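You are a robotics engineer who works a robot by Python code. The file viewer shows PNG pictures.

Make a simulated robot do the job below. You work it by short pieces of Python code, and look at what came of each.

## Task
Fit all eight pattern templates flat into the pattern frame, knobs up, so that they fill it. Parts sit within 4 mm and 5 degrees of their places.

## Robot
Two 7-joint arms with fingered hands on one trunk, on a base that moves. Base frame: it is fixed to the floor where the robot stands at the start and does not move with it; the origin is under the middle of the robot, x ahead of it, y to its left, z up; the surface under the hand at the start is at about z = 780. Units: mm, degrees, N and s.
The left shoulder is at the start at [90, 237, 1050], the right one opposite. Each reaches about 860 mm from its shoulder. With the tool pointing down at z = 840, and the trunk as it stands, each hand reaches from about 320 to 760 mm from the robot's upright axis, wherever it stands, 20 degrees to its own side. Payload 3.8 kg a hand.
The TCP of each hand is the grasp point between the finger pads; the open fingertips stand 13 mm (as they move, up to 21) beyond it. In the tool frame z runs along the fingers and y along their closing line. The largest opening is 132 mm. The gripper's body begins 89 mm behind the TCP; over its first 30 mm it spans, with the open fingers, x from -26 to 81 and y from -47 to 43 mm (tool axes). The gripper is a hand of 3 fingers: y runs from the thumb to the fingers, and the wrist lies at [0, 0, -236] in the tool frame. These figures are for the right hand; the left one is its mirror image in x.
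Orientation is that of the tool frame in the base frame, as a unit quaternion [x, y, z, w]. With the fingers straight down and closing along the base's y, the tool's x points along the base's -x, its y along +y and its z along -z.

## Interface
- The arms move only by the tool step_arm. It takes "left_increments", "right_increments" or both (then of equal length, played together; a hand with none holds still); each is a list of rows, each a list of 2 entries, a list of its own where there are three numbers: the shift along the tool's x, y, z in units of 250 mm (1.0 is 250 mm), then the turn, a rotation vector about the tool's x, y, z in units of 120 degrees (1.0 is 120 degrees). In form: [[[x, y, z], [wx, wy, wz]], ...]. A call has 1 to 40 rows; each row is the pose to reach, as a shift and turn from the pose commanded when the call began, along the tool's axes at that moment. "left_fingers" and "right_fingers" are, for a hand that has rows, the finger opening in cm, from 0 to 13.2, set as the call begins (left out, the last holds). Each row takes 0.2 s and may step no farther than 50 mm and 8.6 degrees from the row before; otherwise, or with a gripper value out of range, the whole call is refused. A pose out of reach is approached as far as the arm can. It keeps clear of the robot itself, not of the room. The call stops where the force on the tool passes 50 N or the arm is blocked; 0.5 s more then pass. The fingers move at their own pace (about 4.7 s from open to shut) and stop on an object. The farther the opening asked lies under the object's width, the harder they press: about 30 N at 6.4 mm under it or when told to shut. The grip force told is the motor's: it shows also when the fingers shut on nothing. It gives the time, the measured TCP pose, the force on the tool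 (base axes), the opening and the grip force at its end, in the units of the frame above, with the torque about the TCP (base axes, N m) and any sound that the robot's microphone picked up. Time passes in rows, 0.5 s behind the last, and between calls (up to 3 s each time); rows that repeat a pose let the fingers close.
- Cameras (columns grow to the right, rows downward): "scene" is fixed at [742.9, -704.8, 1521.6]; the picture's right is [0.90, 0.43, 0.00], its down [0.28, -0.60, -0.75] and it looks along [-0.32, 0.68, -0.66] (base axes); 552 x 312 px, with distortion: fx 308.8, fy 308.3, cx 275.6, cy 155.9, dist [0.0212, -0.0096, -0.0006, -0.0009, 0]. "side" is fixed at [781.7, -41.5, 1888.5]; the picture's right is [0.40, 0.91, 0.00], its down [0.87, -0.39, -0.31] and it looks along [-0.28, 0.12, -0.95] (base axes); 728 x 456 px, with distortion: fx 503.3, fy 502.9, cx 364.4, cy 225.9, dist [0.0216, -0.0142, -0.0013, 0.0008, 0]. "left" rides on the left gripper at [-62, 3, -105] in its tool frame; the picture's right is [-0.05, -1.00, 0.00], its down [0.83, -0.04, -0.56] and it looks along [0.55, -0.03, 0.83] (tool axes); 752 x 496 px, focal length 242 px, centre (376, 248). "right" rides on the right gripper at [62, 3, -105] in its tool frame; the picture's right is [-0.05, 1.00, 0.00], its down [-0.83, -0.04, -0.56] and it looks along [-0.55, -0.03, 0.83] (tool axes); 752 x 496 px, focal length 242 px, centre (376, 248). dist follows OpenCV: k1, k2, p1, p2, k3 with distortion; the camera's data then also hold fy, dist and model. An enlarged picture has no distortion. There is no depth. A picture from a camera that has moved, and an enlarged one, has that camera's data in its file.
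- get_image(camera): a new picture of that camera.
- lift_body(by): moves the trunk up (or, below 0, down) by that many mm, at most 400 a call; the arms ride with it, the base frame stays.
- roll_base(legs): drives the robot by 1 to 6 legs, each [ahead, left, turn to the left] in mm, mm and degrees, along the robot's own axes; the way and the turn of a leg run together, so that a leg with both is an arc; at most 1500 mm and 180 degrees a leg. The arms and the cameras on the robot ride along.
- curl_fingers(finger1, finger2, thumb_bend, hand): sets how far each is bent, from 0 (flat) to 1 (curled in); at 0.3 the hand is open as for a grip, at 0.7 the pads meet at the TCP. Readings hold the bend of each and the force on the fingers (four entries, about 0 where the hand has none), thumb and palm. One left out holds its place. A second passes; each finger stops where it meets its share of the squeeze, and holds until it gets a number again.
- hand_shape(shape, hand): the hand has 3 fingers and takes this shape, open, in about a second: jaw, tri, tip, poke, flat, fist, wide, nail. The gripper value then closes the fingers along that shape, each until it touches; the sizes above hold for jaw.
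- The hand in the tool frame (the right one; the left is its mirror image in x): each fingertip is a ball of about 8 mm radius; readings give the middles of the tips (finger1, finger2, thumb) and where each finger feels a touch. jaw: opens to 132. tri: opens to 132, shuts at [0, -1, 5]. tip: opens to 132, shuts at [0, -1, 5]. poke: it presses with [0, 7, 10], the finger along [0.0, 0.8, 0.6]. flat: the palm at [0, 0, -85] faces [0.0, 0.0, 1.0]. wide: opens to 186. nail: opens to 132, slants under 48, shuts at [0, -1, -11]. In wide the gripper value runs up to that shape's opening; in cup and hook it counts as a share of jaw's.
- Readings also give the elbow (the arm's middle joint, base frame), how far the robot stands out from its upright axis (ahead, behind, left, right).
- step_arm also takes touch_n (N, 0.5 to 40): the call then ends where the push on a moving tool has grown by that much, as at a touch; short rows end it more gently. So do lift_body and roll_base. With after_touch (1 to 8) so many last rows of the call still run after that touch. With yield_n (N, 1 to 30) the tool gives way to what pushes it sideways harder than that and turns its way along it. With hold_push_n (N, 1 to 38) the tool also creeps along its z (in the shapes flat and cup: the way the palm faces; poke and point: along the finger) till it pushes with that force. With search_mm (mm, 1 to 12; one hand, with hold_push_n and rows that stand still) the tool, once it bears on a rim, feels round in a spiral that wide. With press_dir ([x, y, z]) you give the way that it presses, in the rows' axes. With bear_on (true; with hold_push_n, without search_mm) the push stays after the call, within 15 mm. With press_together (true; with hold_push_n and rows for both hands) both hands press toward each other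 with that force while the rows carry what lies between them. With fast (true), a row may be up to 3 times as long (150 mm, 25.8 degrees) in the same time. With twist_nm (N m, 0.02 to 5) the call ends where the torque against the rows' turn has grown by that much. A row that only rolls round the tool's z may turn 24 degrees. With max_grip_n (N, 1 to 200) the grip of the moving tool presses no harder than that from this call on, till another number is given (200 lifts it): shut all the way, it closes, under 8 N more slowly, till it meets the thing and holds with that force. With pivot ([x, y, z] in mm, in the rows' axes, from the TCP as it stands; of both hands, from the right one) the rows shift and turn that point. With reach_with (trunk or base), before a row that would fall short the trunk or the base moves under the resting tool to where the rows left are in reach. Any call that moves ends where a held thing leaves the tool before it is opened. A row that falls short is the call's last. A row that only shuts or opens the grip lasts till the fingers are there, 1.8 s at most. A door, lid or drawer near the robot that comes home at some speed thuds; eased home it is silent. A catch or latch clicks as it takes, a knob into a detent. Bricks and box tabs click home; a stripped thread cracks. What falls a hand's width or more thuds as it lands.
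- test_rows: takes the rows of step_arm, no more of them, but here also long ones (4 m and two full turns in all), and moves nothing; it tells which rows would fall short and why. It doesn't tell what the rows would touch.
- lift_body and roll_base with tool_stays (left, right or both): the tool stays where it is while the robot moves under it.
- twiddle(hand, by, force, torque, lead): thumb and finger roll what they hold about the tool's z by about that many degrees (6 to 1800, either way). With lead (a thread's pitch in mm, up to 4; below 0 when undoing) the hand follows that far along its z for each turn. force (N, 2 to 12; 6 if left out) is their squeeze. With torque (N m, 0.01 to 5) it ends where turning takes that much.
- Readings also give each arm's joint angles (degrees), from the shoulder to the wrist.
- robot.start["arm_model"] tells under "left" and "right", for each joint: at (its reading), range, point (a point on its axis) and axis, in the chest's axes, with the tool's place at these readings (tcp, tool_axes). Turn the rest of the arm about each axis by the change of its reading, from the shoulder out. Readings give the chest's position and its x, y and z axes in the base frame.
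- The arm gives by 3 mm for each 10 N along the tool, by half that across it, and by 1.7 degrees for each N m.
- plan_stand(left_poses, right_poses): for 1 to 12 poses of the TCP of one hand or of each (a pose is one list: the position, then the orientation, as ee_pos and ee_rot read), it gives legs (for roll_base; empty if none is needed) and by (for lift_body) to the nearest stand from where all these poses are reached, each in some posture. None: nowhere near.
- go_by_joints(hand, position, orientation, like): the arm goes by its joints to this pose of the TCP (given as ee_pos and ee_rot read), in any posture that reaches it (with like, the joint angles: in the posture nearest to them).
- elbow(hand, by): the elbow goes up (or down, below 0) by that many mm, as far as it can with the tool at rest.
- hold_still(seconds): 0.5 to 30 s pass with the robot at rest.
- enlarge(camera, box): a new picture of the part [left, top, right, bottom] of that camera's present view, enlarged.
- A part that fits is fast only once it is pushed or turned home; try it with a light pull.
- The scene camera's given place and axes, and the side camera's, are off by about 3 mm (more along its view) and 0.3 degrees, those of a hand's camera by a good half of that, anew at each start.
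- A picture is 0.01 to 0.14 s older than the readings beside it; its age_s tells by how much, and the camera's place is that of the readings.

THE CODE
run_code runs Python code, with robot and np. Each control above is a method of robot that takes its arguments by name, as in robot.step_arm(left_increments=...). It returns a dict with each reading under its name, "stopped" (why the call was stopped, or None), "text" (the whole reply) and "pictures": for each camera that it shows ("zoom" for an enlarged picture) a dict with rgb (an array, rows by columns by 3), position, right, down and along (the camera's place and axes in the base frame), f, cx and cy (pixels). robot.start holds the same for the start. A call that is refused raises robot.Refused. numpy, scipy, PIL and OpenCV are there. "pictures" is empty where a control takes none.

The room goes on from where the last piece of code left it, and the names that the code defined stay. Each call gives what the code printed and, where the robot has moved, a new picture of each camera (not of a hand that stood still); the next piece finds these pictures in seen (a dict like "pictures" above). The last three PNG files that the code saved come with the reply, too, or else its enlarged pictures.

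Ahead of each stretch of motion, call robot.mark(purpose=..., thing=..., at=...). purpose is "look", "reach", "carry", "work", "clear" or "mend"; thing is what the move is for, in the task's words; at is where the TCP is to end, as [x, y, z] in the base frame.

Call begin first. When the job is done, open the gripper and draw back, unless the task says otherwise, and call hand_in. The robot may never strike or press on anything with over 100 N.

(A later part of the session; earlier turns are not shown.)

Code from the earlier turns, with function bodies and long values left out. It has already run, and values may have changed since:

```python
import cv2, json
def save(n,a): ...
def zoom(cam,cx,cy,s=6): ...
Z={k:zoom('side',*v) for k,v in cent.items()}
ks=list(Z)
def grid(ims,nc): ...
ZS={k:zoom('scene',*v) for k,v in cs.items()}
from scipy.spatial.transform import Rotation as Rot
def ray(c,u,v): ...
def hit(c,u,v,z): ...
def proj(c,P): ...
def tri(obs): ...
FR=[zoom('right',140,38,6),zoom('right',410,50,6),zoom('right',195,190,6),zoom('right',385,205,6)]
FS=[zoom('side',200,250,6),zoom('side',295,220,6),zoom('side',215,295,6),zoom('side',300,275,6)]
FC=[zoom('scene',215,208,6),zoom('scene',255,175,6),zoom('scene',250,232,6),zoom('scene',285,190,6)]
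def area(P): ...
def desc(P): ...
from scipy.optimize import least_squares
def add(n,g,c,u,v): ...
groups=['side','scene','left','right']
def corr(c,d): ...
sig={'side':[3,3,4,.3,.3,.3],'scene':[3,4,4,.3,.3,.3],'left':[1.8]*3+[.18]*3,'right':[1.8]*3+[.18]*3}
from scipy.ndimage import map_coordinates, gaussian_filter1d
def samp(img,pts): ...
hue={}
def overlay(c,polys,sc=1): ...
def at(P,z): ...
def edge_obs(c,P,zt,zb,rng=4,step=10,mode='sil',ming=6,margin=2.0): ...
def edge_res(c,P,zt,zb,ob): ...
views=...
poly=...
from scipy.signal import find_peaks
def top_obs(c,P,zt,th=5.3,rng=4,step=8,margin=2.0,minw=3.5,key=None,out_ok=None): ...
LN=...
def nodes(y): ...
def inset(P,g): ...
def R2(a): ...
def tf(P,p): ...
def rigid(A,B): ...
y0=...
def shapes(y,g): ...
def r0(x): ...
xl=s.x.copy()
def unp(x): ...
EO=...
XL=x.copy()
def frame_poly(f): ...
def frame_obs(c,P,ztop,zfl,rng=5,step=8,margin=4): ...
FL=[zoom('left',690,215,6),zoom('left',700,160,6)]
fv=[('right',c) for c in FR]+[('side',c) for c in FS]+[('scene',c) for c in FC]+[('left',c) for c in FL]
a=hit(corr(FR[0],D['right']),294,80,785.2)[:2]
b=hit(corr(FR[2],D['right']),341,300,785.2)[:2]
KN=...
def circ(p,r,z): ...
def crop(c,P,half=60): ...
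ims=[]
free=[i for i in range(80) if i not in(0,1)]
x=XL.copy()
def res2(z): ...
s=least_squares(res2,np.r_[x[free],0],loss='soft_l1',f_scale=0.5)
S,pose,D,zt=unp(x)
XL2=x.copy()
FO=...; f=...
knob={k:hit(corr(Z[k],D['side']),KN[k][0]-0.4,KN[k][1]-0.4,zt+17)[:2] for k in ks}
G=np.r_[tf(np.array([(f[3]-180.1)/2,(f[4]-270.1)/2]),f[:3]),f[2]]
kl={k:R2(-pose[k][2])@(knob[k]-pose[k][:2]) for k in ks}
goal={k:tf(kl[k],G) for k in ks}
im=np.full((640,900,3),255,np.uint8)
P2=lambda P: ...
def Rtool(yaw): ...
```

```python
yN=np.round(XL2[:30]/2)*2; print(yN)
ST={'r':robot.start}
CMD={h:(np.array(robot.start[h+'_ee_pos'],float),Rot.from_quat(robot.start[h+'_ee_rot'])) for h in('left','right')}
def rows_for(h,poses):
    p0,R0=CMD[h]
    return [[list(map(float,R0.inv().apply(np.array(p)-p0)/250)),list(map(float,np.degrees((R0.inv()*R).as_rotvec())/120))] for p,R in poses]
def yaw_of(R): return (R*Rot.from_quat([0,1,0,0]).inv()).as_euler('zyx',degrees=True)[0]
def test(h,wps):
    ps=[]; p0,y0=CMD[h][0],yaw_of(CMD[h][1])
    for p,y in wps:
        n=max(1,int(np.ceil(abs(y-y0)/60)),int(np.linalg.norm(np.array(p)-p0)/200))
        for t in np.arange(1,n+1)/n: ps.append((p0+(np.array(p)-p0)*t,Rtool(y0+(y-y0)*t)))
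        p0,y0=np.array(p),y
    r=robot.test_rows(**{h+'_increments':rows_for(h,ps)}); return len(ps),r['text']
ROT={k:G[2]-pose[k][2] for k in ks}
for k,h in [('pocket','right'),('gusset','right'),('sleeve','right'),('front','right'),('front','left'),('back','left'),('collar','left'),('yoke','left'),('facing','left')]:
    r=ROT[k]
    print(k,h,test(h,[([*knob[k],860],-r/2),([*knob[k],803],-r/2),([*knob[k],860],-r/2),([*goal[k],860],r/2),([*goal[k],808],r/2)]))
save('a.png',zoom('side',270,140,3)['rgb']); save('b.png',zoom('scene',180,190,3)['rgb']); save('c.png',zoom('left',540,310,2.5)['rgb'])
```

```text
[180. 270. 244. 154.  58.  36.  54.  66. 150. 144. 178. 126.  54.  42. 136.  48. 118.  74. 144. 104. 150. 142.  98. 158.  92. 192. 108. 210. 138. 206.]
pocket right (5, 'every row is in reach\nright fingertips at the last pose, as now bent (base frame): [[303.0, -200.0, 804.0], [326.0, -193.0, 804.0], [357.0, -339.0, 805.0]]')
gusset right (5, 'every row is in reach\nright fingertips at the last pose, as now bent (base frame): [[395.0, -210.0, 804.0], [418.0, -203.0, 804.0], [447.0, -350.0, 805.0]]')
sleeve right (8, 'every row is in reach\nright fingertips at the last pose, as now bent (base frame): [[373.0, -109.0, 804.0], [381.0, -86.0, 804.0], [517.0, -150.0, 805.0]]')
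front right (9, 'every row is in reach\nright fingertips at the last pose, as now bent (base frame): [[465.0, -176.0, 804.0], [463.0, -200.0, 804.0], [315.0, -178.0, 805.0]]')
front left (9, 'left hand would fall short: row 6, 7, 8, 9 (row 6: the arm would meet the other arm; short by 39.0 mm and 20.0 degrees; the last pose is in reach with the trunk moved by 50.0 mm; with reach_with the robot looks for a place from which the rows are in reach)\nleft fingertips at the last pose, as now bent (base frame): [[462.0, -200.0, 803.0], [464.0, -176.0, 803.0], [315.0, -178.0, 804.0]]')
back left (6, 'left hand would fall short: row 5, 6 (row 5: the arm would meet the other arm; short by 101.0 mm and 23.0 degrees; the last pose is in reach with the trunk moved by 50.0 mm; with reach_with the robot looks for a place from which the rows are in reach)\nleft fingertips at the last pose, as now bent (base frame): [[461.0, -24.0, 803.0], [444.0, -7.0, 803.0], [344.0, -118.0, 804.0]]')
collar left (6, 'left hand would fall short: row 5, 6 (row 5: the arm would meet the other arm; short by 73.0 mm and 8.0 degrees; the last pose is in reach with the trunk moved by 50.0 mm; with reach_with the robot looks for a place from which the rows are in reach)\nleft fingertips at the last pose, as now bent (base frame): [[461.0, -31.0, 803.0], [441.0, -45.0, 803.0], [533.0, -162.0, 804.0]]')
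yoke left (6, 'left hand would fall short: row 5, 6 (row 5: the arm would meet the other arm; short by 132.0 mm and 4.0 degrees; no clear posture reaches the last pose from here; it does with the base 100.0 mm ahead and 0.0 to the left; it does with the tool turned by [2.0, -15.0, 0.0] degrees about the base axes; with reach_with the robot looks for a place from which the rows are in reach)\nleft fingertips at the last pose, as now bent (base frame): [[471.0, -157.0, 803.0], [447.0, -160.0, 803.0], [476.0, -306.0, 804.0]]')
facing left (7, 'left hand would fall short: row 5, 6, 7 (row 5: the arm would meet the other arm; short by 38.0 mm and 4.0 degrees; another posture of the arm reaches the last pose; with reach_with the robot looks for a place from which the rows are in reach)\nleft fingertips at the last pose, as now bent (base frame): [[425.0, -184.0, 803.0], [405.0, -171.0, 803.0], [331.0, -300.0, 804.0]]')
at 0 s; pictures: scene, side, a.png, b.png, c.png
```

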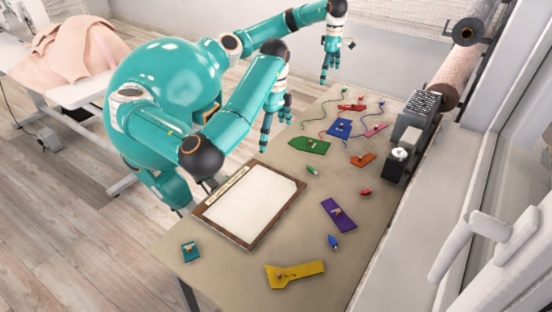

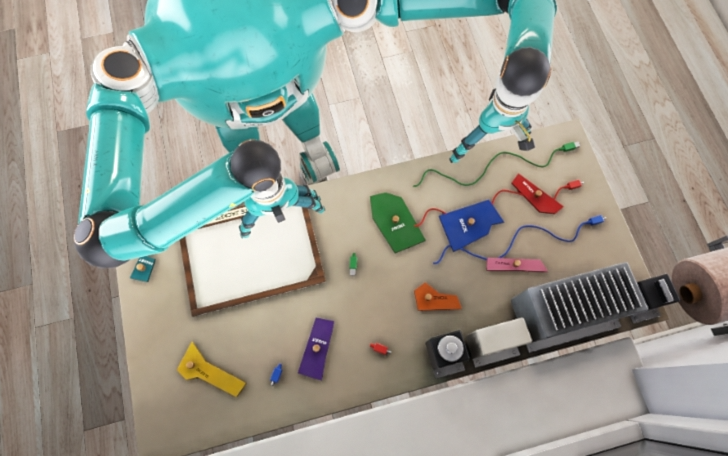

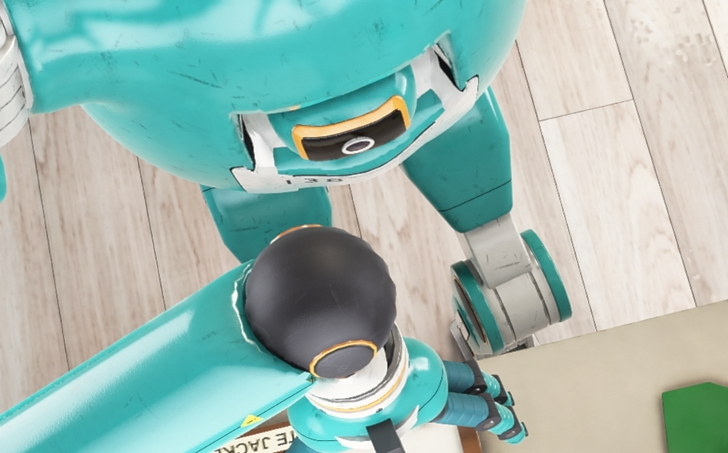

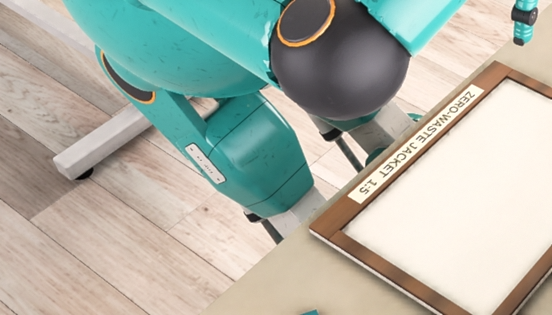

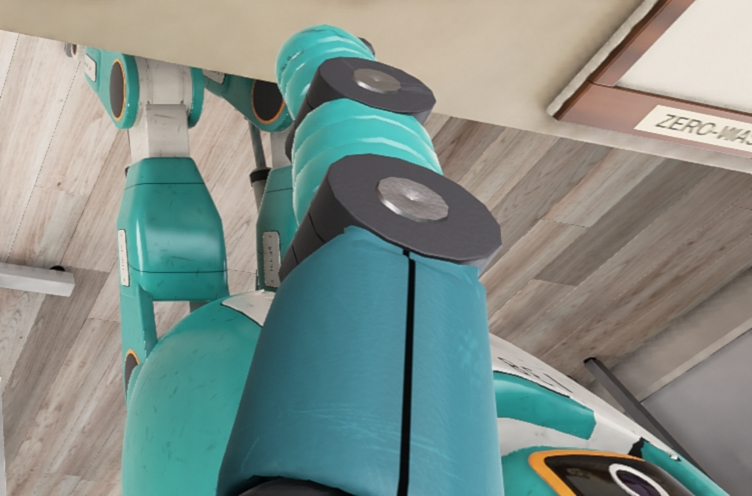

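```python
S=shapes(yN,0.42)
def upd(r): ST['r']=r; return r
def cur(h): r=ST['r']; return np.array(r[h+'_ee_pos'],float),Rot.from_quat(r[h+'_ee_rot'])
YAW={'left':0.,'right':0.}
def brief(r,hs=('left','right')):
    print('t',r['time_s'],'stopped',r['stopped'],[l for l in r['text'].split('\n') if 'sound' in l or 'heard' in l])
    for h in hs:
        R=Rot.from_quat(r[h+'_ee_rot'])
        print(h,r[h+'_ee_pos'],'cmd',CMD[h][0],'ypr',(R*Rot.from_quat([0,1,0,0]).inv()).as_euler('zyx',degrees=True),'F',r[h+'_force'],'T',r[h+'_ft_torque'],'gap',r[h+'_finger_gap'],'grip',r[h+'_grasp_force'],r[h+'_finger forces'],r[h+'_fingertips'])
def path(h,wps,yaw1,rad=35,vmax=42,wmax=7.8,nmin=3,turn=(0,1),R1=None):
    p0,R0=CMD[h]; pts=[p0]+[np.array(w,float) for w in wps]; dense=[p0]
    for i in range(1,len(pts)-1):
        a,b,c=pts[i-1:i+2]; la,lc=np.linalg.norm(a-b),np.linalg.norm(c-b)
        A=b+(a-b)/la*min(rad,la*.5); C=b+(c-b)/lc*min(rad,lc*.5)
        dense+=[(1-t)**2*A+2*t*(1-t)*b+t*t*C for t in np.linspace(0,1,15)]
    dense=np.array(dense+[pts[-1]]); sl=np.r_[0,np.cumsum(np.linalg.norm(np.diff(dense,axis=0),axis=1))]
    u=np.linspace(0,1,600); P=np.stack([np.interp(u*sl[-1],sl,dense[:,i]) for i in range(3)],1)
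    w=np.clip((u-turn[0])/(turn[1]-turn[0]),0,1); y0=YAW[h]
    cost=np.r_[0,np.cumsum(np.maximum(sl[-1]/599/vmax,np.abs(np.diff(w))*abs(yaw1-y0)/wmax))]
    E0=(R0*Rtool(y0).inv()).as_rotvec(); E1=np.zeros(3) if R1 is None else (R1*Rtool(yaw1).inv()).as_rotvec()
    n=nmin
    while True:
        v=np.minimum(1,np.minimum(np.arange(n)+.6,np.arange(n)[::-1]+.5)/3)
        if v.sum()>=cost[-1]: break
        n+=1
    uu=np.interp(np.cumsum(v)/v.sum()*cost[-1],cost,u); out=[]
    for t in uu:
        ww=np.interp(t,u,w)
        out.append((np.array([np.interp(t,u,P[:,i]) for i in range(3)]),Rot.from_rotvec(E0*(1-ww)+E1*ww)*Rtool(y0+(yaw1-y0)*ww)))
    return out,yaw1
def go(left=None,right=None,dry=False,**kw):
    pl={h:p for h,p in(('left',left),('right',right)) if p is not None}; n=max(len(p[0]) for p in pl.values())
    a={h+'_increments':rows_for(h,p[0]+[p[0][-1]]*(n-len(p[0]))) for h,p in pl.items()}
    t=robot.test_rows(**a)['text']
    if dry or not t.startswith('every row'):
        print('NOT MOVED',n,t); return None
    r=upd(robot.step_arm(**a,**kw))
    for h,p in pl.items():
        CMD[h]=p[0][-1]; YAW[h]=p[1]
        if r['stopped']: CMD[h]=cur(h)
    brief(r,list(pl)); return r
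c=corr(Z['facing'],D['side']); b=hit(c,328,437,779); print('box base',b)
print(tri([(c,436,369),(corr(ZS['facing'],D['scene']),416,66)]))
print('black box',hit(corr(ZS['yoke'],D['scene']),386,262,779))
def gpos(k,yaw,z,off=(0,2.0)): return np.r_[knob[k],z]-Rtool(yaw).apply([*off,0])
pL=gpos('collar',-50,835); pR=gpos('sleeve',-59,850)
robot.mark(purpose='reach',thing='COLLAR pattern template (right hand on to the SLEEVE template)',at=list(map(float,pL)))
r=go(left=path('left',[pL+[0,0,30],pL],-50,nmin=17),right=path('right',[pR+[0,0,40],pR],-59,nmin=17),left_fingers=2.6,right_fingers=2.6)
```

```text
box base [740.14 325.21 779.  ]
(array([740.06, 327.19, 904.08]), [0.6, 0.6])
black box [747.42 115.86 779.  ]
t 3.9 stopped None []
left [547.8, 496.2, 834.8] cmd [548.42 495.1  835.  ] ypr [-49.9    0.21   0.1 ] F [-0.2, -0.5, -0.5] T [0.0, 0.0, 0.03] gap 25.2 grip 0.0 [0.1, 0.1, 0.0, 0.0, 0.1, 0.0] [[-12.0, 19.9, 5.4], [12.4, 19.5, 5.1], [0.3, -21.5, 4.2]]
right [590.6, -358.7, 853.0] cmd [ 588.77 -360.19  850.  ] ypr [-59.08  -0.21   0.14] F [0.3, -0.7, 1.0] T [0.0, -0.02, -0.01] gap 25.0 grip 0.0 [0.0, 0.0, 0.0, 0.0, 0.0, 0.0] [[12.0, 21.2, 5.5], [-11.8, 20.9, 5.8], [-0.1, -22.1, 4.4]]
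at 4 s; pictures: scene, right, left, side
```

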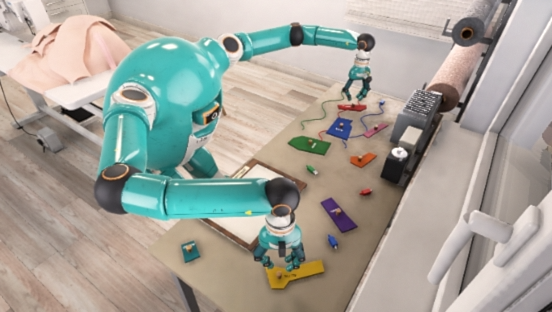

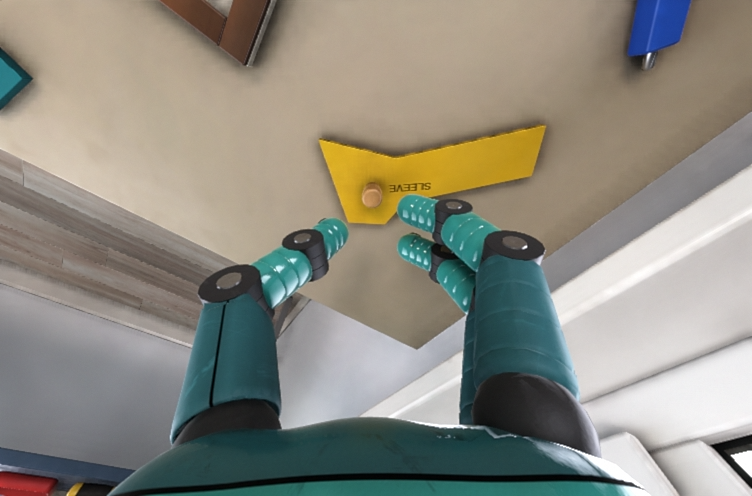

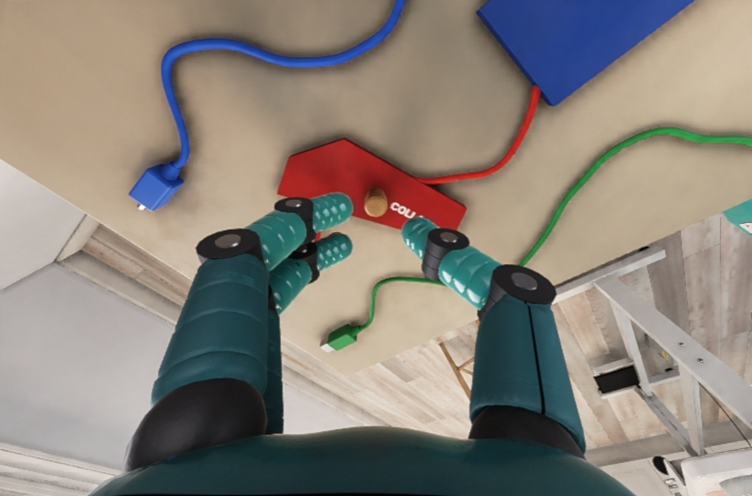

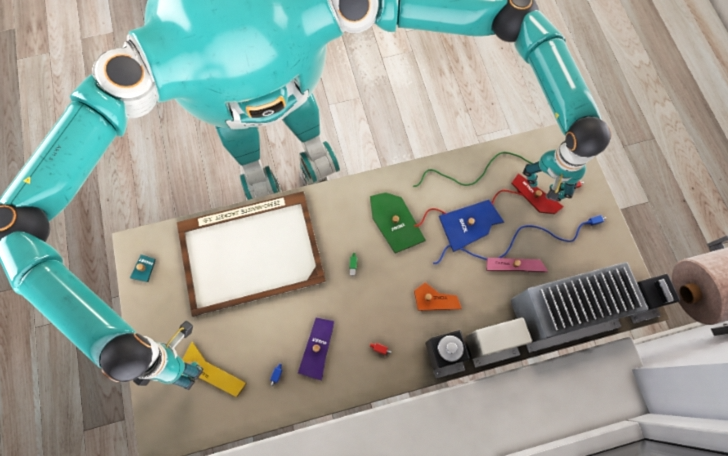

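```python
R0h={h:Rot.from_quat(robot.start[h+'_ee_rot']) for h in('left','right')}
DT={h:np.r_[R0h[h].inv().apply(D[h][:3]),R0h[h].inv().apply(D[h][3:])] for h in R0h}
MOUNT={}
for h in R0h:
    c=robot.start['pictures'][h]; M=Rot.from_matrix(np.c_[c['right'],c['down'],c['along']])
    MOUNT[h]=(R0h[h].inv().apply(c['position']-robot.start[h+'_ee_pos']),R0h[h].inv()*M)
def tool_of(h,c):
    R=Rot.from_matrix(np.c_[c['right'],c['down'],c['along']])*MOUNT[h][1].inv(); return c['position']-R.apply(MOUNT[h][0]),R
def fix(h,c):
    if h in('side','scene'): return corr(c,D[h])
    p,R=tool_of(h,c); o=corr(c,np.r_[R.apply(DT[h][:3]),R.apply(DT[h][3:])]); o['tool']=(p,R); o['raw']=c; return o
def cover(h,pts,s=4,mx=12):
    c=fix(h,robot.get_image(camera=h)['pictures'][h]); H,W=c['rgb'].shape[:2]
    pts=pts[(pts-c['position'])@c['along']>10]; q=proj(c,pts); q=q[(q[:,0]>3)&(q[:,0]<W-3)&(q[:,1]>3)&(q[:,1]<H-3)]
    w,hh=W/s/2-6,H/s/2-6; out=[]
    while len(q)>2 and len(out)<mx:
        gx,gy=np.meshgrid(np.arange(W/s/2,W-W/s/2+1,8),np.arange(H/s/2,H-H/s/2+1,8)); cc=np.c_[gx.ravel(),gy.ravel()]
        m=(np.abs(q[None,:,0]-cc[:,None,0])<w)&(np.abs(q[None,:,1]-cc[:,None,1])<hh); b=np.argmax(m.sum(1))
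        if m[b].sum()<2: break
        ce=(q[m[b]].min(0)+q[m[b]].max(0))/2
        out.append(fix(h,zoom(h,*ce,s))); q=q[~m[b]]
    return c,out
def dens(P3,d=4): return np.concatenate([np.linspace(a,b,max(2,int(np.linalg.norm(b-a)/d))) for a,b in zip(P3,np.roll(P3,-1,0))])
def P3of(k,q):
    R=Rot.from_rotvec(np.radians([q[4],q[5],0]))*Rot.from_euler('z',q[3],degrees=True)
    return R.apply(at(S[k]-kl[k],0))+q[:3]
def res3(c,P3,ob):
    if not len(ob): return np.zeros(0)
    i=ob[:,0].astype(int); n=np.cross(P3[i]-c['position'],P3[(i+1)%len(P3)]-c['position'])
    a,b,d=n@c['right'],n@c['down'],n@c['along']
    return (a*(ob[:,2]-c['cx'])+b*(ob[:,3]-c['cy'])+d*c['f'])/np.hypot(a,b)
def fit_piece(k,cams,q0,sg=(5,5,3,5,1,1),rngs=(22,10,4,3),v=True):
    q0=np.array(q0,float); q=q0.copy(); sg=np.array(sg,float)
    for rg in rngs:
        ob=[top_obs(c,P3of(k,q),None,th=5,rng=rg,key=k) for c in cams]
        s=least_squares(lambda q:np.concatenate([res3(c,P3of(k,q),o) for c,o in zip(cams,ob)]+[(q-q0)/sg*0.25]*16),q,loss='soft_l1' if rg>5 else 'cauchy',f_scale=1.0 if rg>5 else 0.6,x_scale=np.minimum(sg,1)); q=s.x
    if v:
        r=np.concatenate([res3(c,P3of(k,q),o) for c,o in zip(cams,ob)]); e=np.concatenate([o[:,0] for o in ob])
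        print(k,q,'edges',[(int((e==i).sum()),round(float(np.median(r[e==i])),1) if (e==i).any() else None) for i in range(len(S[k]))],'mad %.2f'%np.median(np.abs(r)) if len(r) else '')
    return q
Q={k:np.array([*knob[k],zt,pose[k][2],0,0]) for k in ks}
LOG=[]
ims=[]
for h,k in(('left','collar'),('right','sleeve')):
    c,cams=cover(h,dens(P3of(k,Q[k])),3); print(c['tool'][0],len(cams))
    q=fit_piece(k,cams,Q[k]); q=fit_piece(k,cams,Q[k],sg=(5,5,3,5,.02,.02)); print('prior',Q[k]); LOG.append((h,'table',k,cams))
    ims+=[overlay(z,[(P3of(k,q),(0,255,255)),(circ(q,7.2,q[2]+17),(255,255,255)),(circ(q,6,q[2]),(255,255,255))]+[(circ(t,0.7,t[2]),(255,0,255)) for t in c['tool'][0]+c['tool'][1].apply(ST['r'][h+'_fingertips'])],2) for z in cams[:1]]
save('a.png',grid(ims,1))
print(ST['r']['text'])
```

```text
[548.34 493.76 834.5 ] 1
collar [551.86 493.08 784.27 -75.25  -1.    -0.1 ] edges [(51, -0.0), (0, None), (13, -0.1), (11, -0.0), (12, -0.1), (8, 0.1)] mad 0.10
collar [551.84 493.32 783.51 -75.31  -0.     0.  ] edges [(51, -0.1), (0, None), (13, 0.0), (12, -0.2), (12, -0.0), (8, 2.7)] mad 0.13
prior [549.96 496.39 783.54 -75.47   0.     0.  ]
[ 589.58 -358.6   849.96] 1
sleeve [ 589.7  -358.12  784.05 -147.92    0.58    0.57] edges [(12, 0.1), (7, -0.3), (39, -0.1), (18, 0.1), (56, -0.0), (28, -0.0), (32, 0.1)] mad 0.11
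sleeve [ 589.71 -358.21  783.94 -147.89    0.01    0.  ] edges [(12, -0.6), (7, -0.8), (39, -0.6), (18, 0.3), (56, -0.2), (28, -0.1), (32, 0.1)] mad 0.23
prior [ 590.49 -359.16  783.54 -147.95    0.      0.  ]
time_s: 3.9
left_ee_pos: [547.8, 496.2, 834.8]
left_ee_rot: [0.422, 0.907, 0.0, -0.002]
left_force: [-0.2, -0.5, -0.5]
left_ft_torque: [0.0, 0.0, 0.03]
left_finger_gap: 25.2
left_grasp_force: 0.0
left_shape: jaw
left_bend: [0.63, 0.63, 0.62]
left_finger forces: [0.1, 0.1, 0.0, 0.0, 0.1, 0.0]
left_fingertips: [[-12.0, 19.9, 5.4], [12.4, 19.5, 5.1], [0.3, -21.5, 4.2]]
left_joint angles: [77.4, 84.4, -40.2, 75.1, -92.2, 95.1, -129.9]
left_elbow: [251.1, 518.8, 1046.2]
right_ee_pos: [590.6, -358.7, 853.0]
right_ee_rot: [0.493, 0.87, 0.002, 0.001]
right_force: [0.3, -0.7, 1.0]
right_ft_torque: [0.0, -0.02, -0.01]
right_finger_gap: 25.0
right_grasp_force: 0.0
right_shape: jaw
right_bend: [0.62, 0.62, 0.62]
right_finger forces: [0.0, 0.0, 0.0, 0.0, 0.0, 0.0]
right_fingertips: [[12.0, 21.2, 5.5], [-11.8, 20.9, 5.8], [-0.1, -22.1, 4.4]]
right_joint angles: [104.5, 76.8, -70.4, 79.8, 95.6, -89.6, -3.5]
right_elbow: [309.5, -471.8, 1085.4]
left joints allow a turn about the tool's z of: [40.0, -300.0]
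right joints allow a turn about the tool's z of: [170.0, -160.0]
trunk travel left (down, up): [-354.0, 127.0]
robot x, y, heading: [-2.3, -0.9, -0.1]
stands out: [653.0, 280.0, 581.0, 538.0]
chest position: [46.0, -0.2, 1052.8]
chest axes: [[0.8772, 0.0, -0.4801], [0.0, 1.0, 0.0], [0.4801, 0.0, 0.8772]]
at 4 s; pictures: a.png
```

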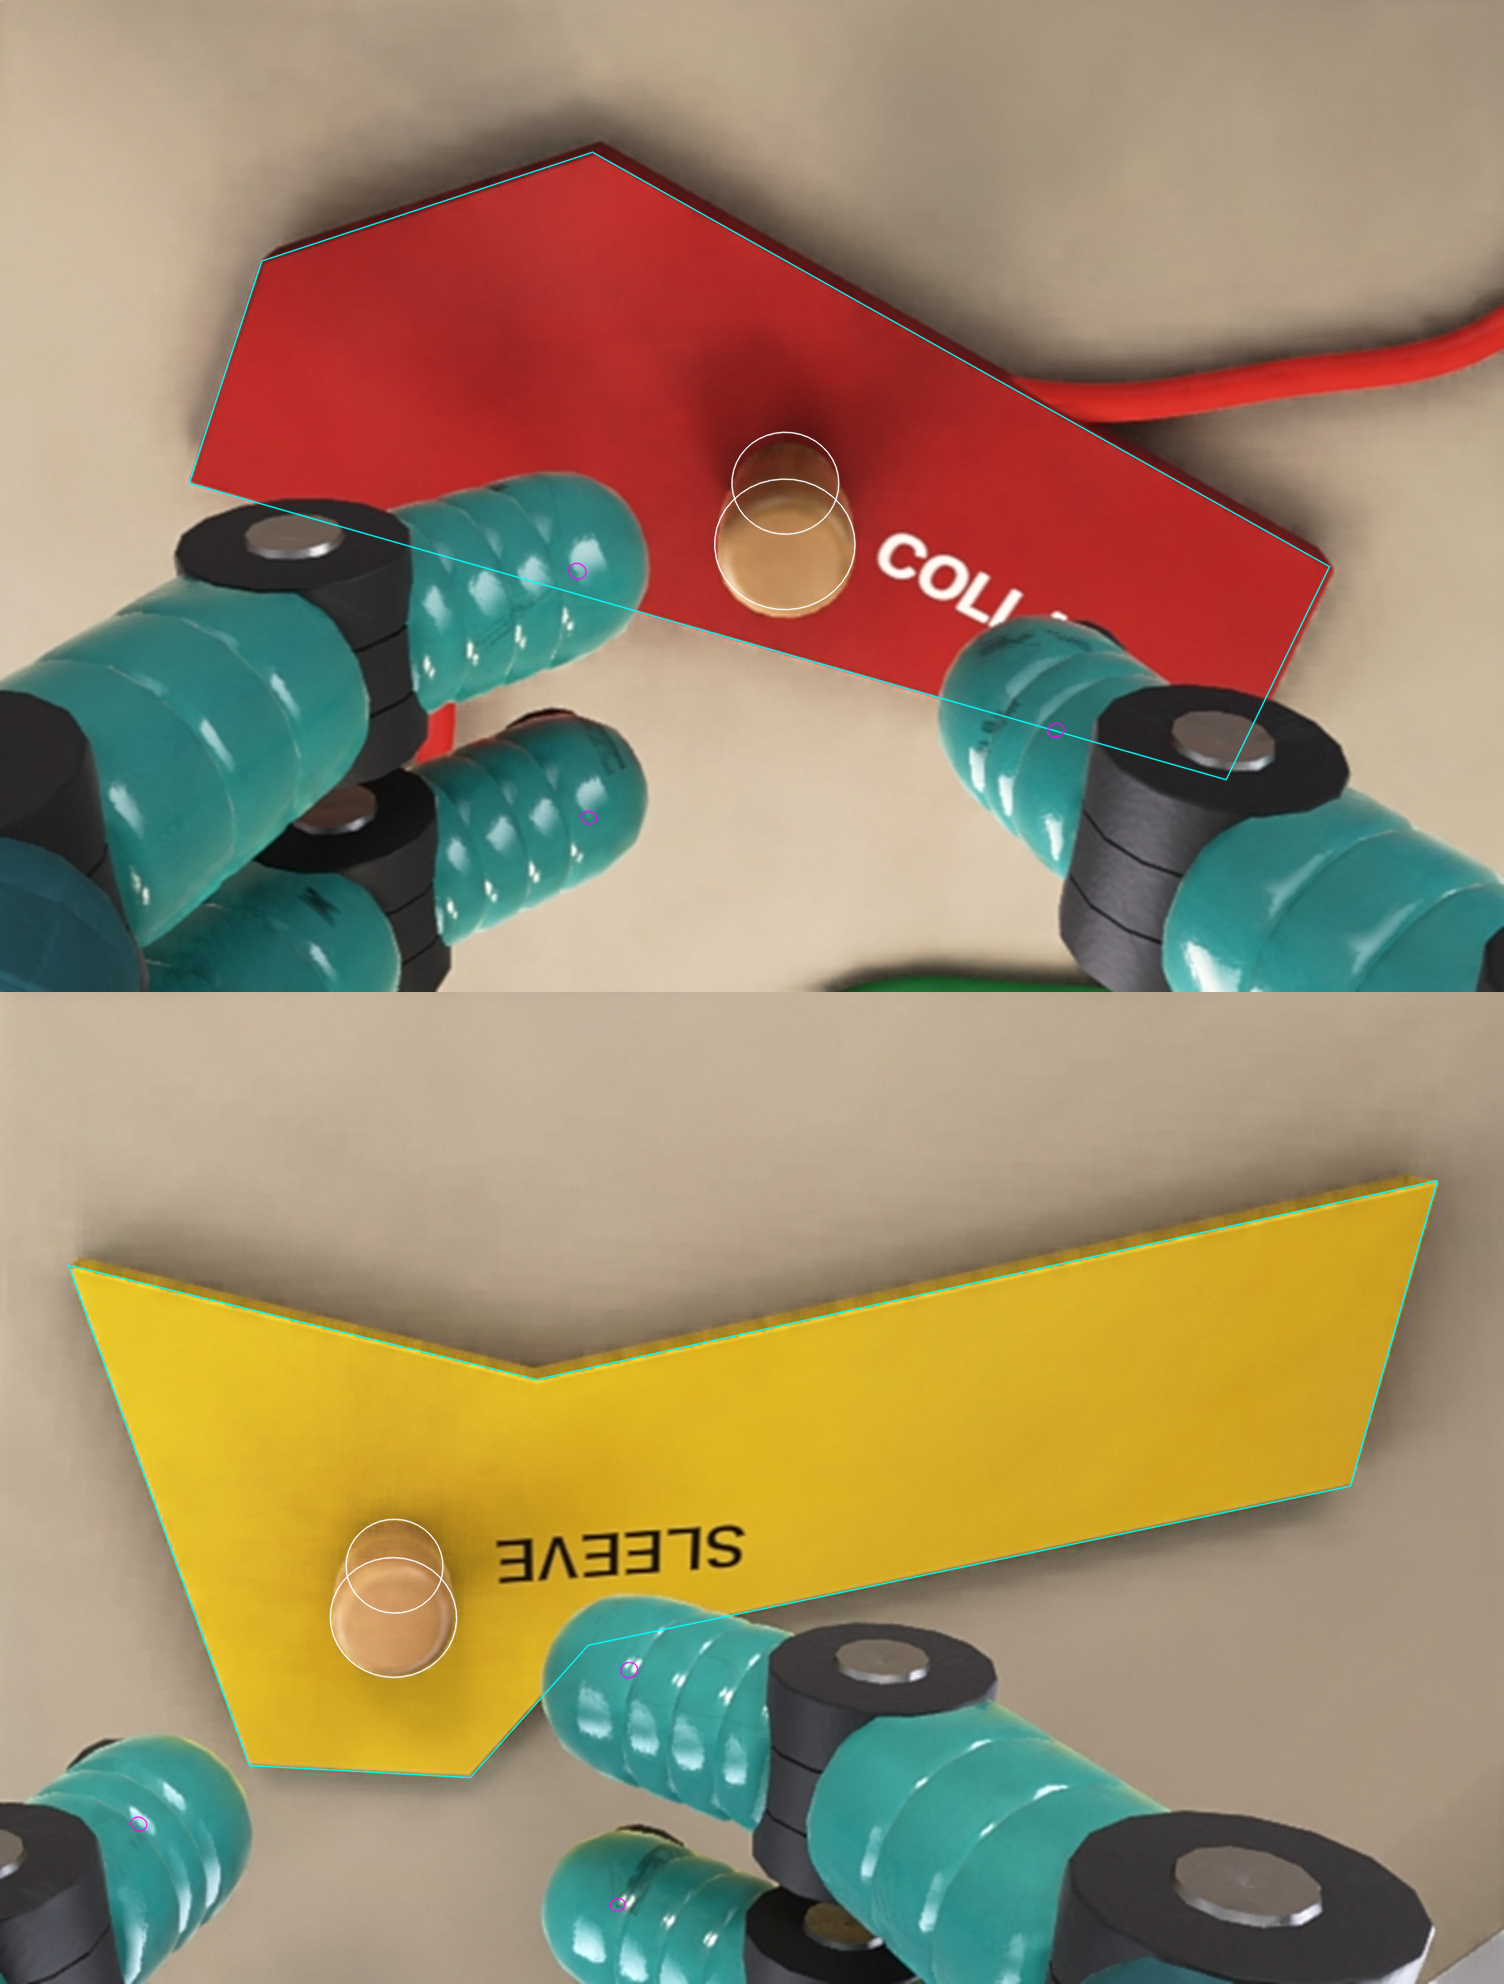

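```python
r=robot.get_image(camera='left'); print(r.keys(), r['text'])
def sph(c,t,r):
    d=t-c['position']; L=np.linalg.norm(d); d/=L; a=np.cross(d,[0,0,1]); a/=np.linalg.norm(a); b=np.cross(d,a); w=np.linspace(0,2*np.pi,48,endpoint=False)
    return t+r*(np.cos(w)[:,None]*a+np.sin(w)[:,None]*b)
ims=[]
for h in('left','right'):
    z=zoom(h,376,230,5); c=fix(h,z); T=c['tool'][0]+c['tool'][1].apply(ST['r'][h+'_fingertips'])
    c['rgb']=overlay(z,[(sph(z,t,8),(255,255,0)) for t in T])
    ims.append(overlay(c,[(sph(c,t,8),(255,0,255)) for t in T])); print(DT[h],c['tool'][0])
save('a.png',grid(ims,2))
```

```text
dict_keys(['stopped', 'text', 'taken', 'pictures']) taken
[-1.66  0.6   1.56 -0.16  0.03 -0.  ] [548.34 493.76 834.5 ]
[ 2.04  1.08 -1.97 -0.09  0.22 -0.15] [ 589.58 -358.6   849.96]
at 4 s; pictures: a.png
```

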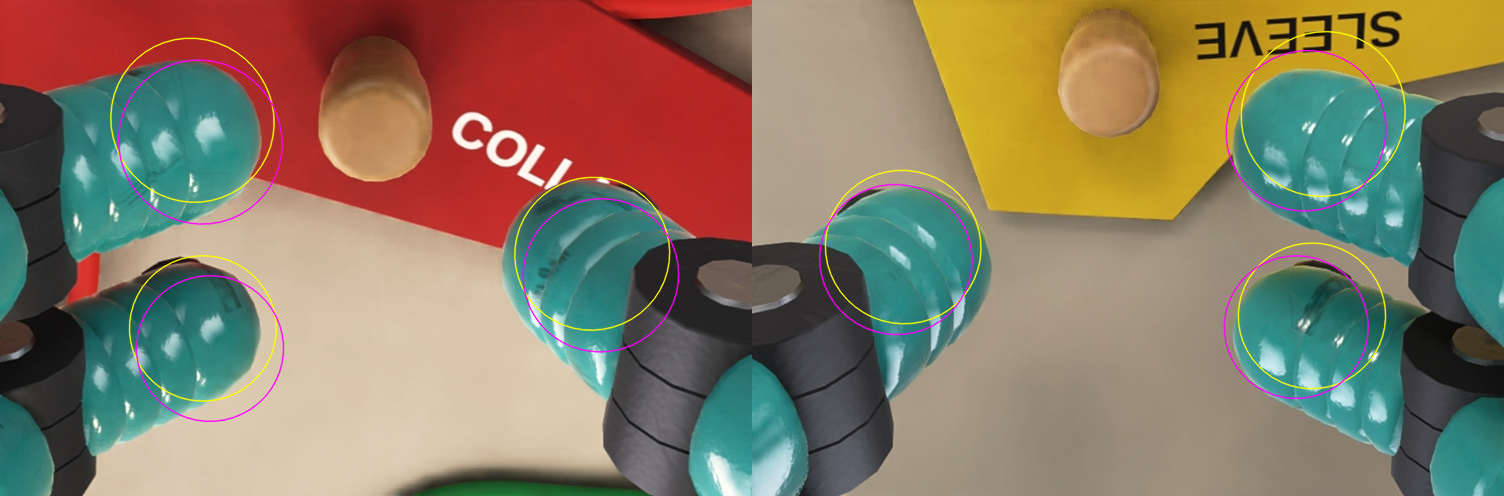

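```python
DT['left']=np.array([-0.8,-1.3,0.8,0,0,0]); DT['right']=np.array([2.5,-0.2,-1.7,0,0.22,0])
def settled(h): return tool_of(h,robot.get_image(camera=h)['pictures'][h])
def look_table(h,k,s=3):
    c,cams=cover(h,dens(P3of(k,Q[k])),s); q=fit_piece(k,cams,Q[k],sg=(5,5,3,5,.3,.3)); LOG.append((h,'table',k,cams)); return c,cams,q
c,cams,q=look_table('left','collar')
kn=hit(fix('left',zoom('left',376,230,5)),375,129,q[2]+17); print('knob',kn, c['tool'][1].inv().apply(kn-c['tool'][0]))
tgt=np.r_[kn[:2],q[2]+16.5]-c['tool'][1].apply([0,1.8,0]); d=tgt-c['tool'][0]; print(d)
p=CMD['left'][0]+d
robot.mark(purpose='reach',thing='COLLAR pattern template',at=list(map(float,p)))
r=go(left=path('left',[p+[0,0,18],p],-50,vmax=12),touch_n=6)
if r and not r['stopped']:
    r=go(left=([CMD['left']]*4,YAW['left']),left_fingers=0,max_grip_n=15)
    print(r['text'])
```

```text
collar [549.54 492.19 784.94 -75.26  -0.92   0.08] edges [(51, -0.1), (0, None), (13, 0.1), (11, -0.2), (12, -0.2), (8, 0.2)] mad 0.17
knob [548.98 492.82 801.94] [-1.12 -0.09 32.56]
[ -0.73  -2.1  -33.06]
t 5.8 stopped None []
left [546.8, 494.4, 801.5] cmd [547.69 493.01 801.94] ypr [-49.9    0.21   0.1 ] F [0.6, 0.5, 0.0] T [0.01, -0.03, -0.04] gap 25.2 grip 0.0 [0.0, 0.1, 0.0, 0.0, 0.0, 0.0] [[-12.0, 19.9, 5.4], [12.4, 19.5, 5.1], [0.3, -21.5, 4.2]]
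t 7.8 stopped None []
left [546.7, 494.4, 801.6] cmd [547.69 493.01 801.94] ypr [-49.9    0.21   0.1 ] F [0.5, -0.1, 0.5] T [0.01, -0.04, 0.01] gap 3.7 grip 15.0 [8.8, 9.0, 0.0, 0.0, 12.6, 0.0] [[-11.8, 7.3, 3.7], [12.0, 7.6, 4.7], [0.9, -10.0, 2.8]]
time_s: 7.8
left_ee_pos: [546.7, 494.4, 801.6]
left_ee_rot: [0.422, 0.907, 0.0, -0.002]
left_force: [0.5, -0.1, 0.5]
left_mean force: [0.03, 0.06, 0.21]
left_ft_torque: [0.01, -0.04, 0.01]
left_finger_gap: 3.7
left_grasp_force: 15.0
left_shape: jaw
left_bend: [0.71, 0.7, 0.69]
left_finger forces: [8.8, 9.0, 0.0, 0.0, 12.6, 0.0]
left_fingertips: [[-11.8, 7.3, 3.7], [12.0, 7.6, 4.7], [0.9, -10.0, 2.8]]
left_touch: [[-5.5, 4.9, 3.9], [5.7, 6.3, 4.8], [-0.1, -3.1, 3.2]]
left_joint angles: [74.3, 83.3, -40.9, 75.5, -92.9, 91.2, -129.5]
left_elbow: [250.8, 518.0, 1032.7]
right_ee_pos: [590.4, -358.8, 853.2]
right_ee_rot: [0.491, 0.871, 0.002, 0.001]
right_force: [0.4, -0.4, 0.0]
right_mean force: [-0.04, -0.28, 0.06]
right_ft_torque: [-0.02, -0.01, 0.02]
right_finger_gap: 25.0
right_grasp_force: 0.0
right_shape: jaw
right_bend: [0.62, 0.62, 0.62]
right_finger forces: [0.0, 0.0, 0.1, 0.0, 0.0, 0.1]
right_fingertips: [[12.0, 21.2, 5.5], [-11.8, 20.9, 5.8], [-0.1, -22.1, 4.4]]
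right_joint angles: [104.5, 76.8, -70.4, 79.8, 95.6, -89.7, -3.6]
right_elbow: [309.5, -471.8, 1085.4]
left joints allow a turn about the tool's z of: [40.0, -300.0]
trunk travel left (down, up): [-354.0, 127.0]
robot x, y, heading: [-2.3, -0.9, -0.1]
stands out: [653.0, 280.0, 582.0, 539.0]
chest position: [46.0, -0.2, 1052.8]
chest axes: [[0.8772, 0.0, -0.48], [0.0, 1.0, 0.0], [0.48, 0.0, 0.8772]]
at 8 s; pictures: scene, left, side, 083_zoom.png, 084_zoom.png
```

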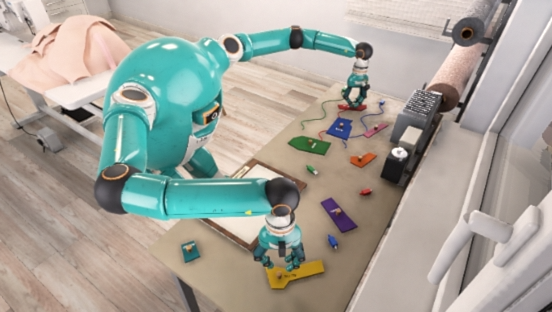

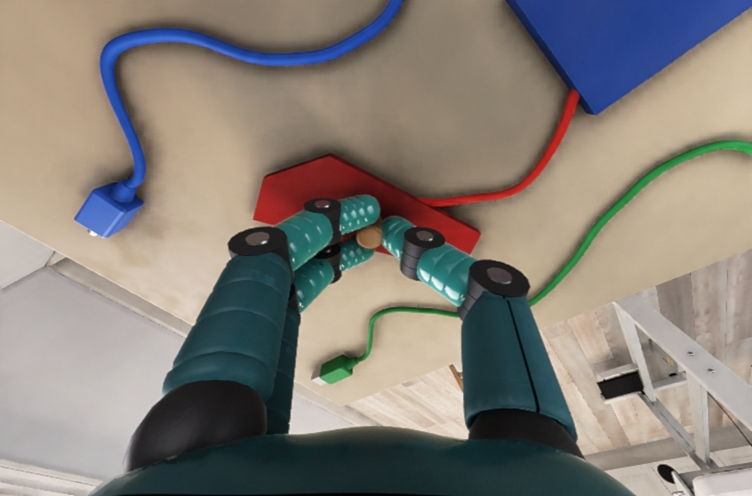

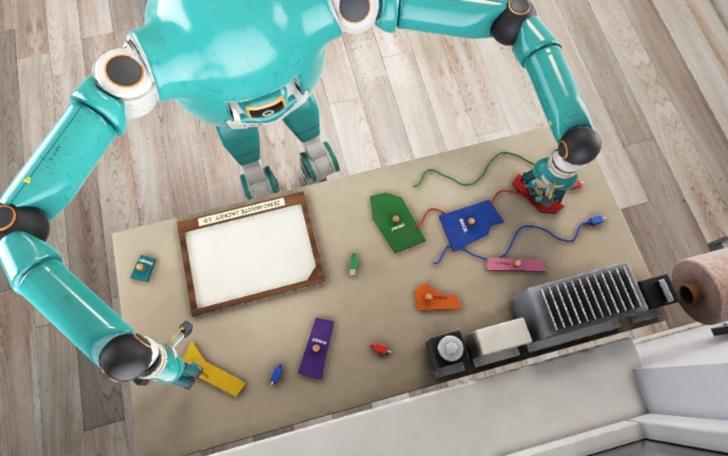

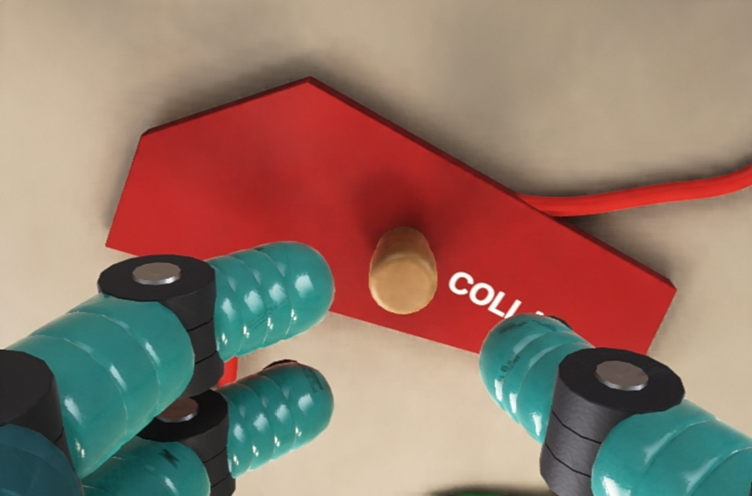

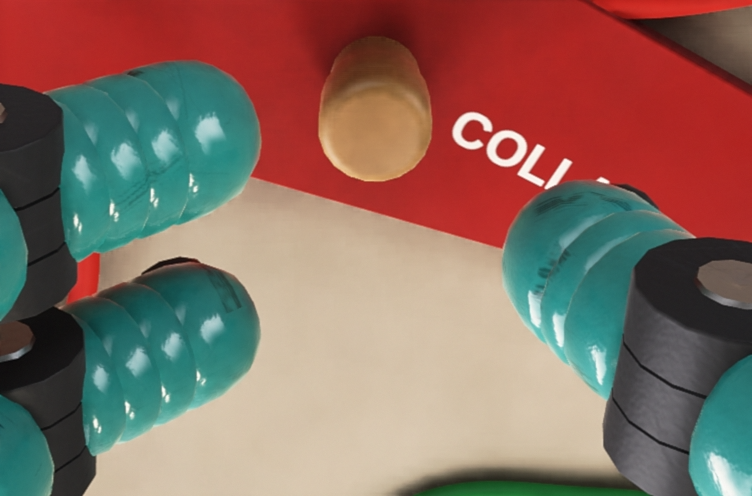

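```python
def Rq(q): return Rot.from_rotvec(np.radians([q[4],q[5],0]))*Rot.from_euler('z',q[3],degrees=True)
def q_of(p,R):
    n=R.apply([0,0,1]); ax=np.cross([0,0,1],n); s_=np.linalg.norm(ax); T=Rot.from_rotvec(ax/max(s_,1e-12)*np.arcsin(min(1,s_)))
    return np.r_[p,(T.inv()*R).as_euler('zyx',degrees=True)[0],np.degrees(T.as_rotvec()[:2])]
HELD={}
def held(h,k,q0=None,s=4,sg=(5,5,2,8,3,3),name='a.png',rngs=(30,14,6,3)):
    if q0 is None:
        p,R=settled(h); q0=q_of(p+R.apply(HELD[h][0]),R*HELD[h][1])
    c,cams=cover(h,dens(P3of(k,q0)),s)
    q1=fit_piece(k,cams,q0,sg=(5,5,.1,8,.1,.1),rngs=rngs[:2],v=False); q=fit_piece(k,cams,q1,sg=sg,rngs=rngs[1:])
    p,R=c['tool']; HELD[h]=(R.inv().apply(q[:3]-p),R.inv()*Rq(q))
    print('in hand',HELD[h][0],q_of(np.zeros(3),Rtool(0)*HELD[h][1])[3:],'tool',p,(R*Rtool(0).inv()).as_euler('zyx',degrees=True))
    if name: save(name,grid([overlay(z,[(P3of(k,q),(0,255,255))]) for z in cams],2))
    return c,cams,q
q0=q.copy(); c,cams,q=held('left','collar',q0)
p=np.r_[goal['collar'],825]-Rtool(16).apply(HELD['left'][0])*[1,1,0]
pl=path('left',[CMD['left'][0]+[0,0,70],np.r_[p[:2],870],p],YAW['left']+G[2]-q[3],turn=(0.06,0.95))
go(left=pl,dry=True); print(p,pl[1])
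```

```text
collar [548.9  494.94 785.93 -74.42  -2.48  -1.14] edges [(147, 0.2), (64, -0.2), (38, 0.1), (21, -0.3), (18, 1.6), (11, 0.0)] mad 0.53
in hand [-0.68  2.22 15.3 ] [-24.55  -0.77  -2.74] tool [546.77 494.   801.23] [-49.87   0.03   0.11]
NOT MOVED 20 every row is in reach
left fingertips at the last pose, as now bent (base frame): [[502.0, -92.0, 821.0], [478.0, -98.0, 820.0], [495.0, -112.0, 822.0]]
[ 491.84 -102.43  825.  ] 15.456192867399551
at 8 s; pictures: scene, side, a.png
```

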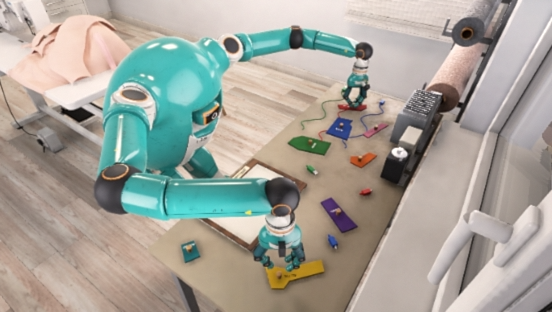

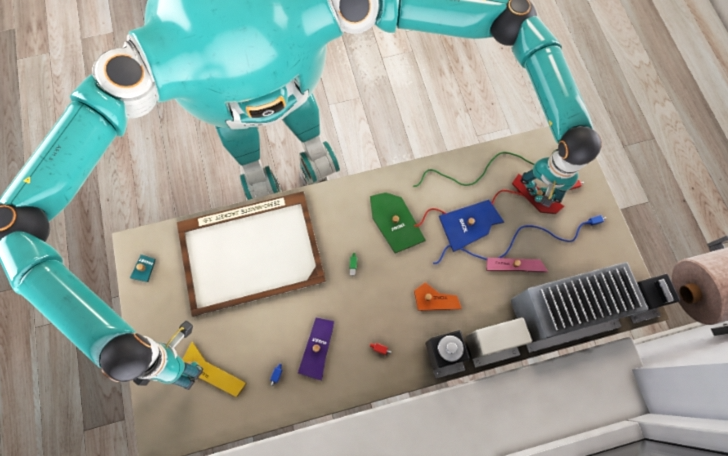

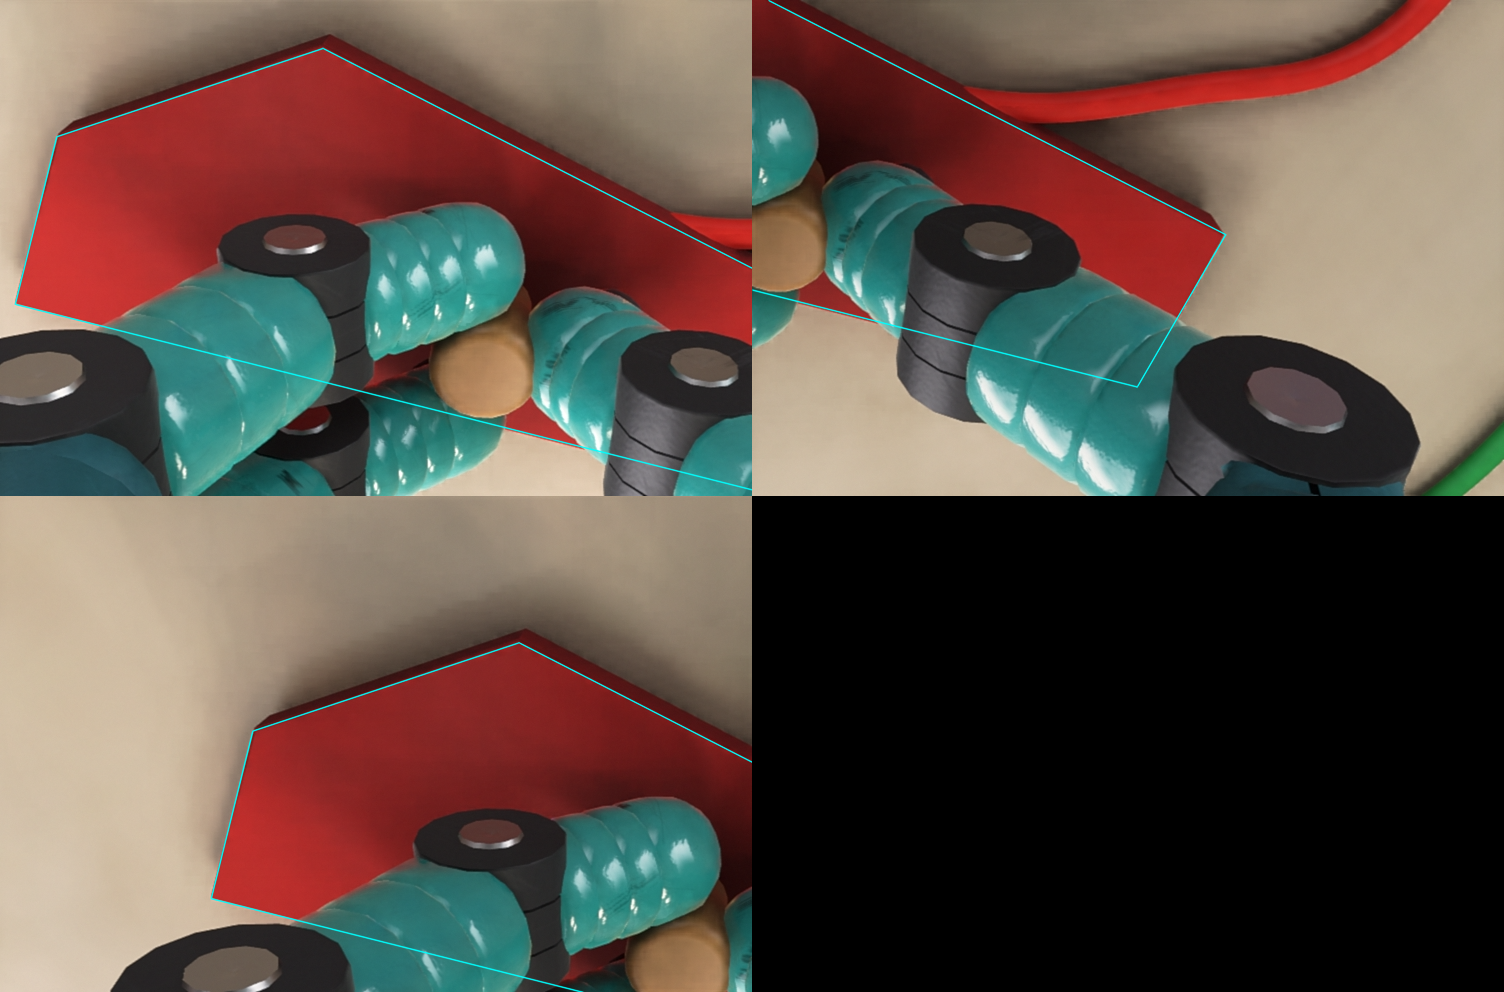

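```python
p[2]=820
pl=path('left',[CMD['left'][0]+[0,0,70],np.r_[p[:2],870],p],pl[1],turn=(0.06,0.95))
robot.mark(purpose='carry',thing='COLLAR pattern template',at=[float(p[0]),float(p[1]),807.])
r=go(left=pl)
c,cams,q=held('left','collar')
```

```text
t 12.2 stopped None []
left [492.4, -102.3, 819.6] cmd [ 491.84 -102.43  820.  ] ypr [15.29  0.44 -0.17] F [-0.1, 0.0, 0.0] T [-0.02, 0.01, 0.02] gap 3.1 grip 15.1 [9.8, 9.3, 0.0, 0.0, 12.4, 0.1] [[-11.8, 7.3, 3.7], [12.0, 7.6, 4.7], [0.0, -9.2, 3.2]]
collar [ 491.81 -102.38  804.47  -10.65   -2.15   -1.57] edges [(112, 0.0), (31, -0.1), (19, 0.1), (12, -0.5), (18, 0.2), (9, -0.1)] mad 0.12
in hand [-0.87  2.1  15.46] [-25.99  -2.57  -1.32] tool [ 491.63 -104.63  819.93] [15.33  0.39 -0.01]
at 12 s; pictures: scene, left, side, a.png
```

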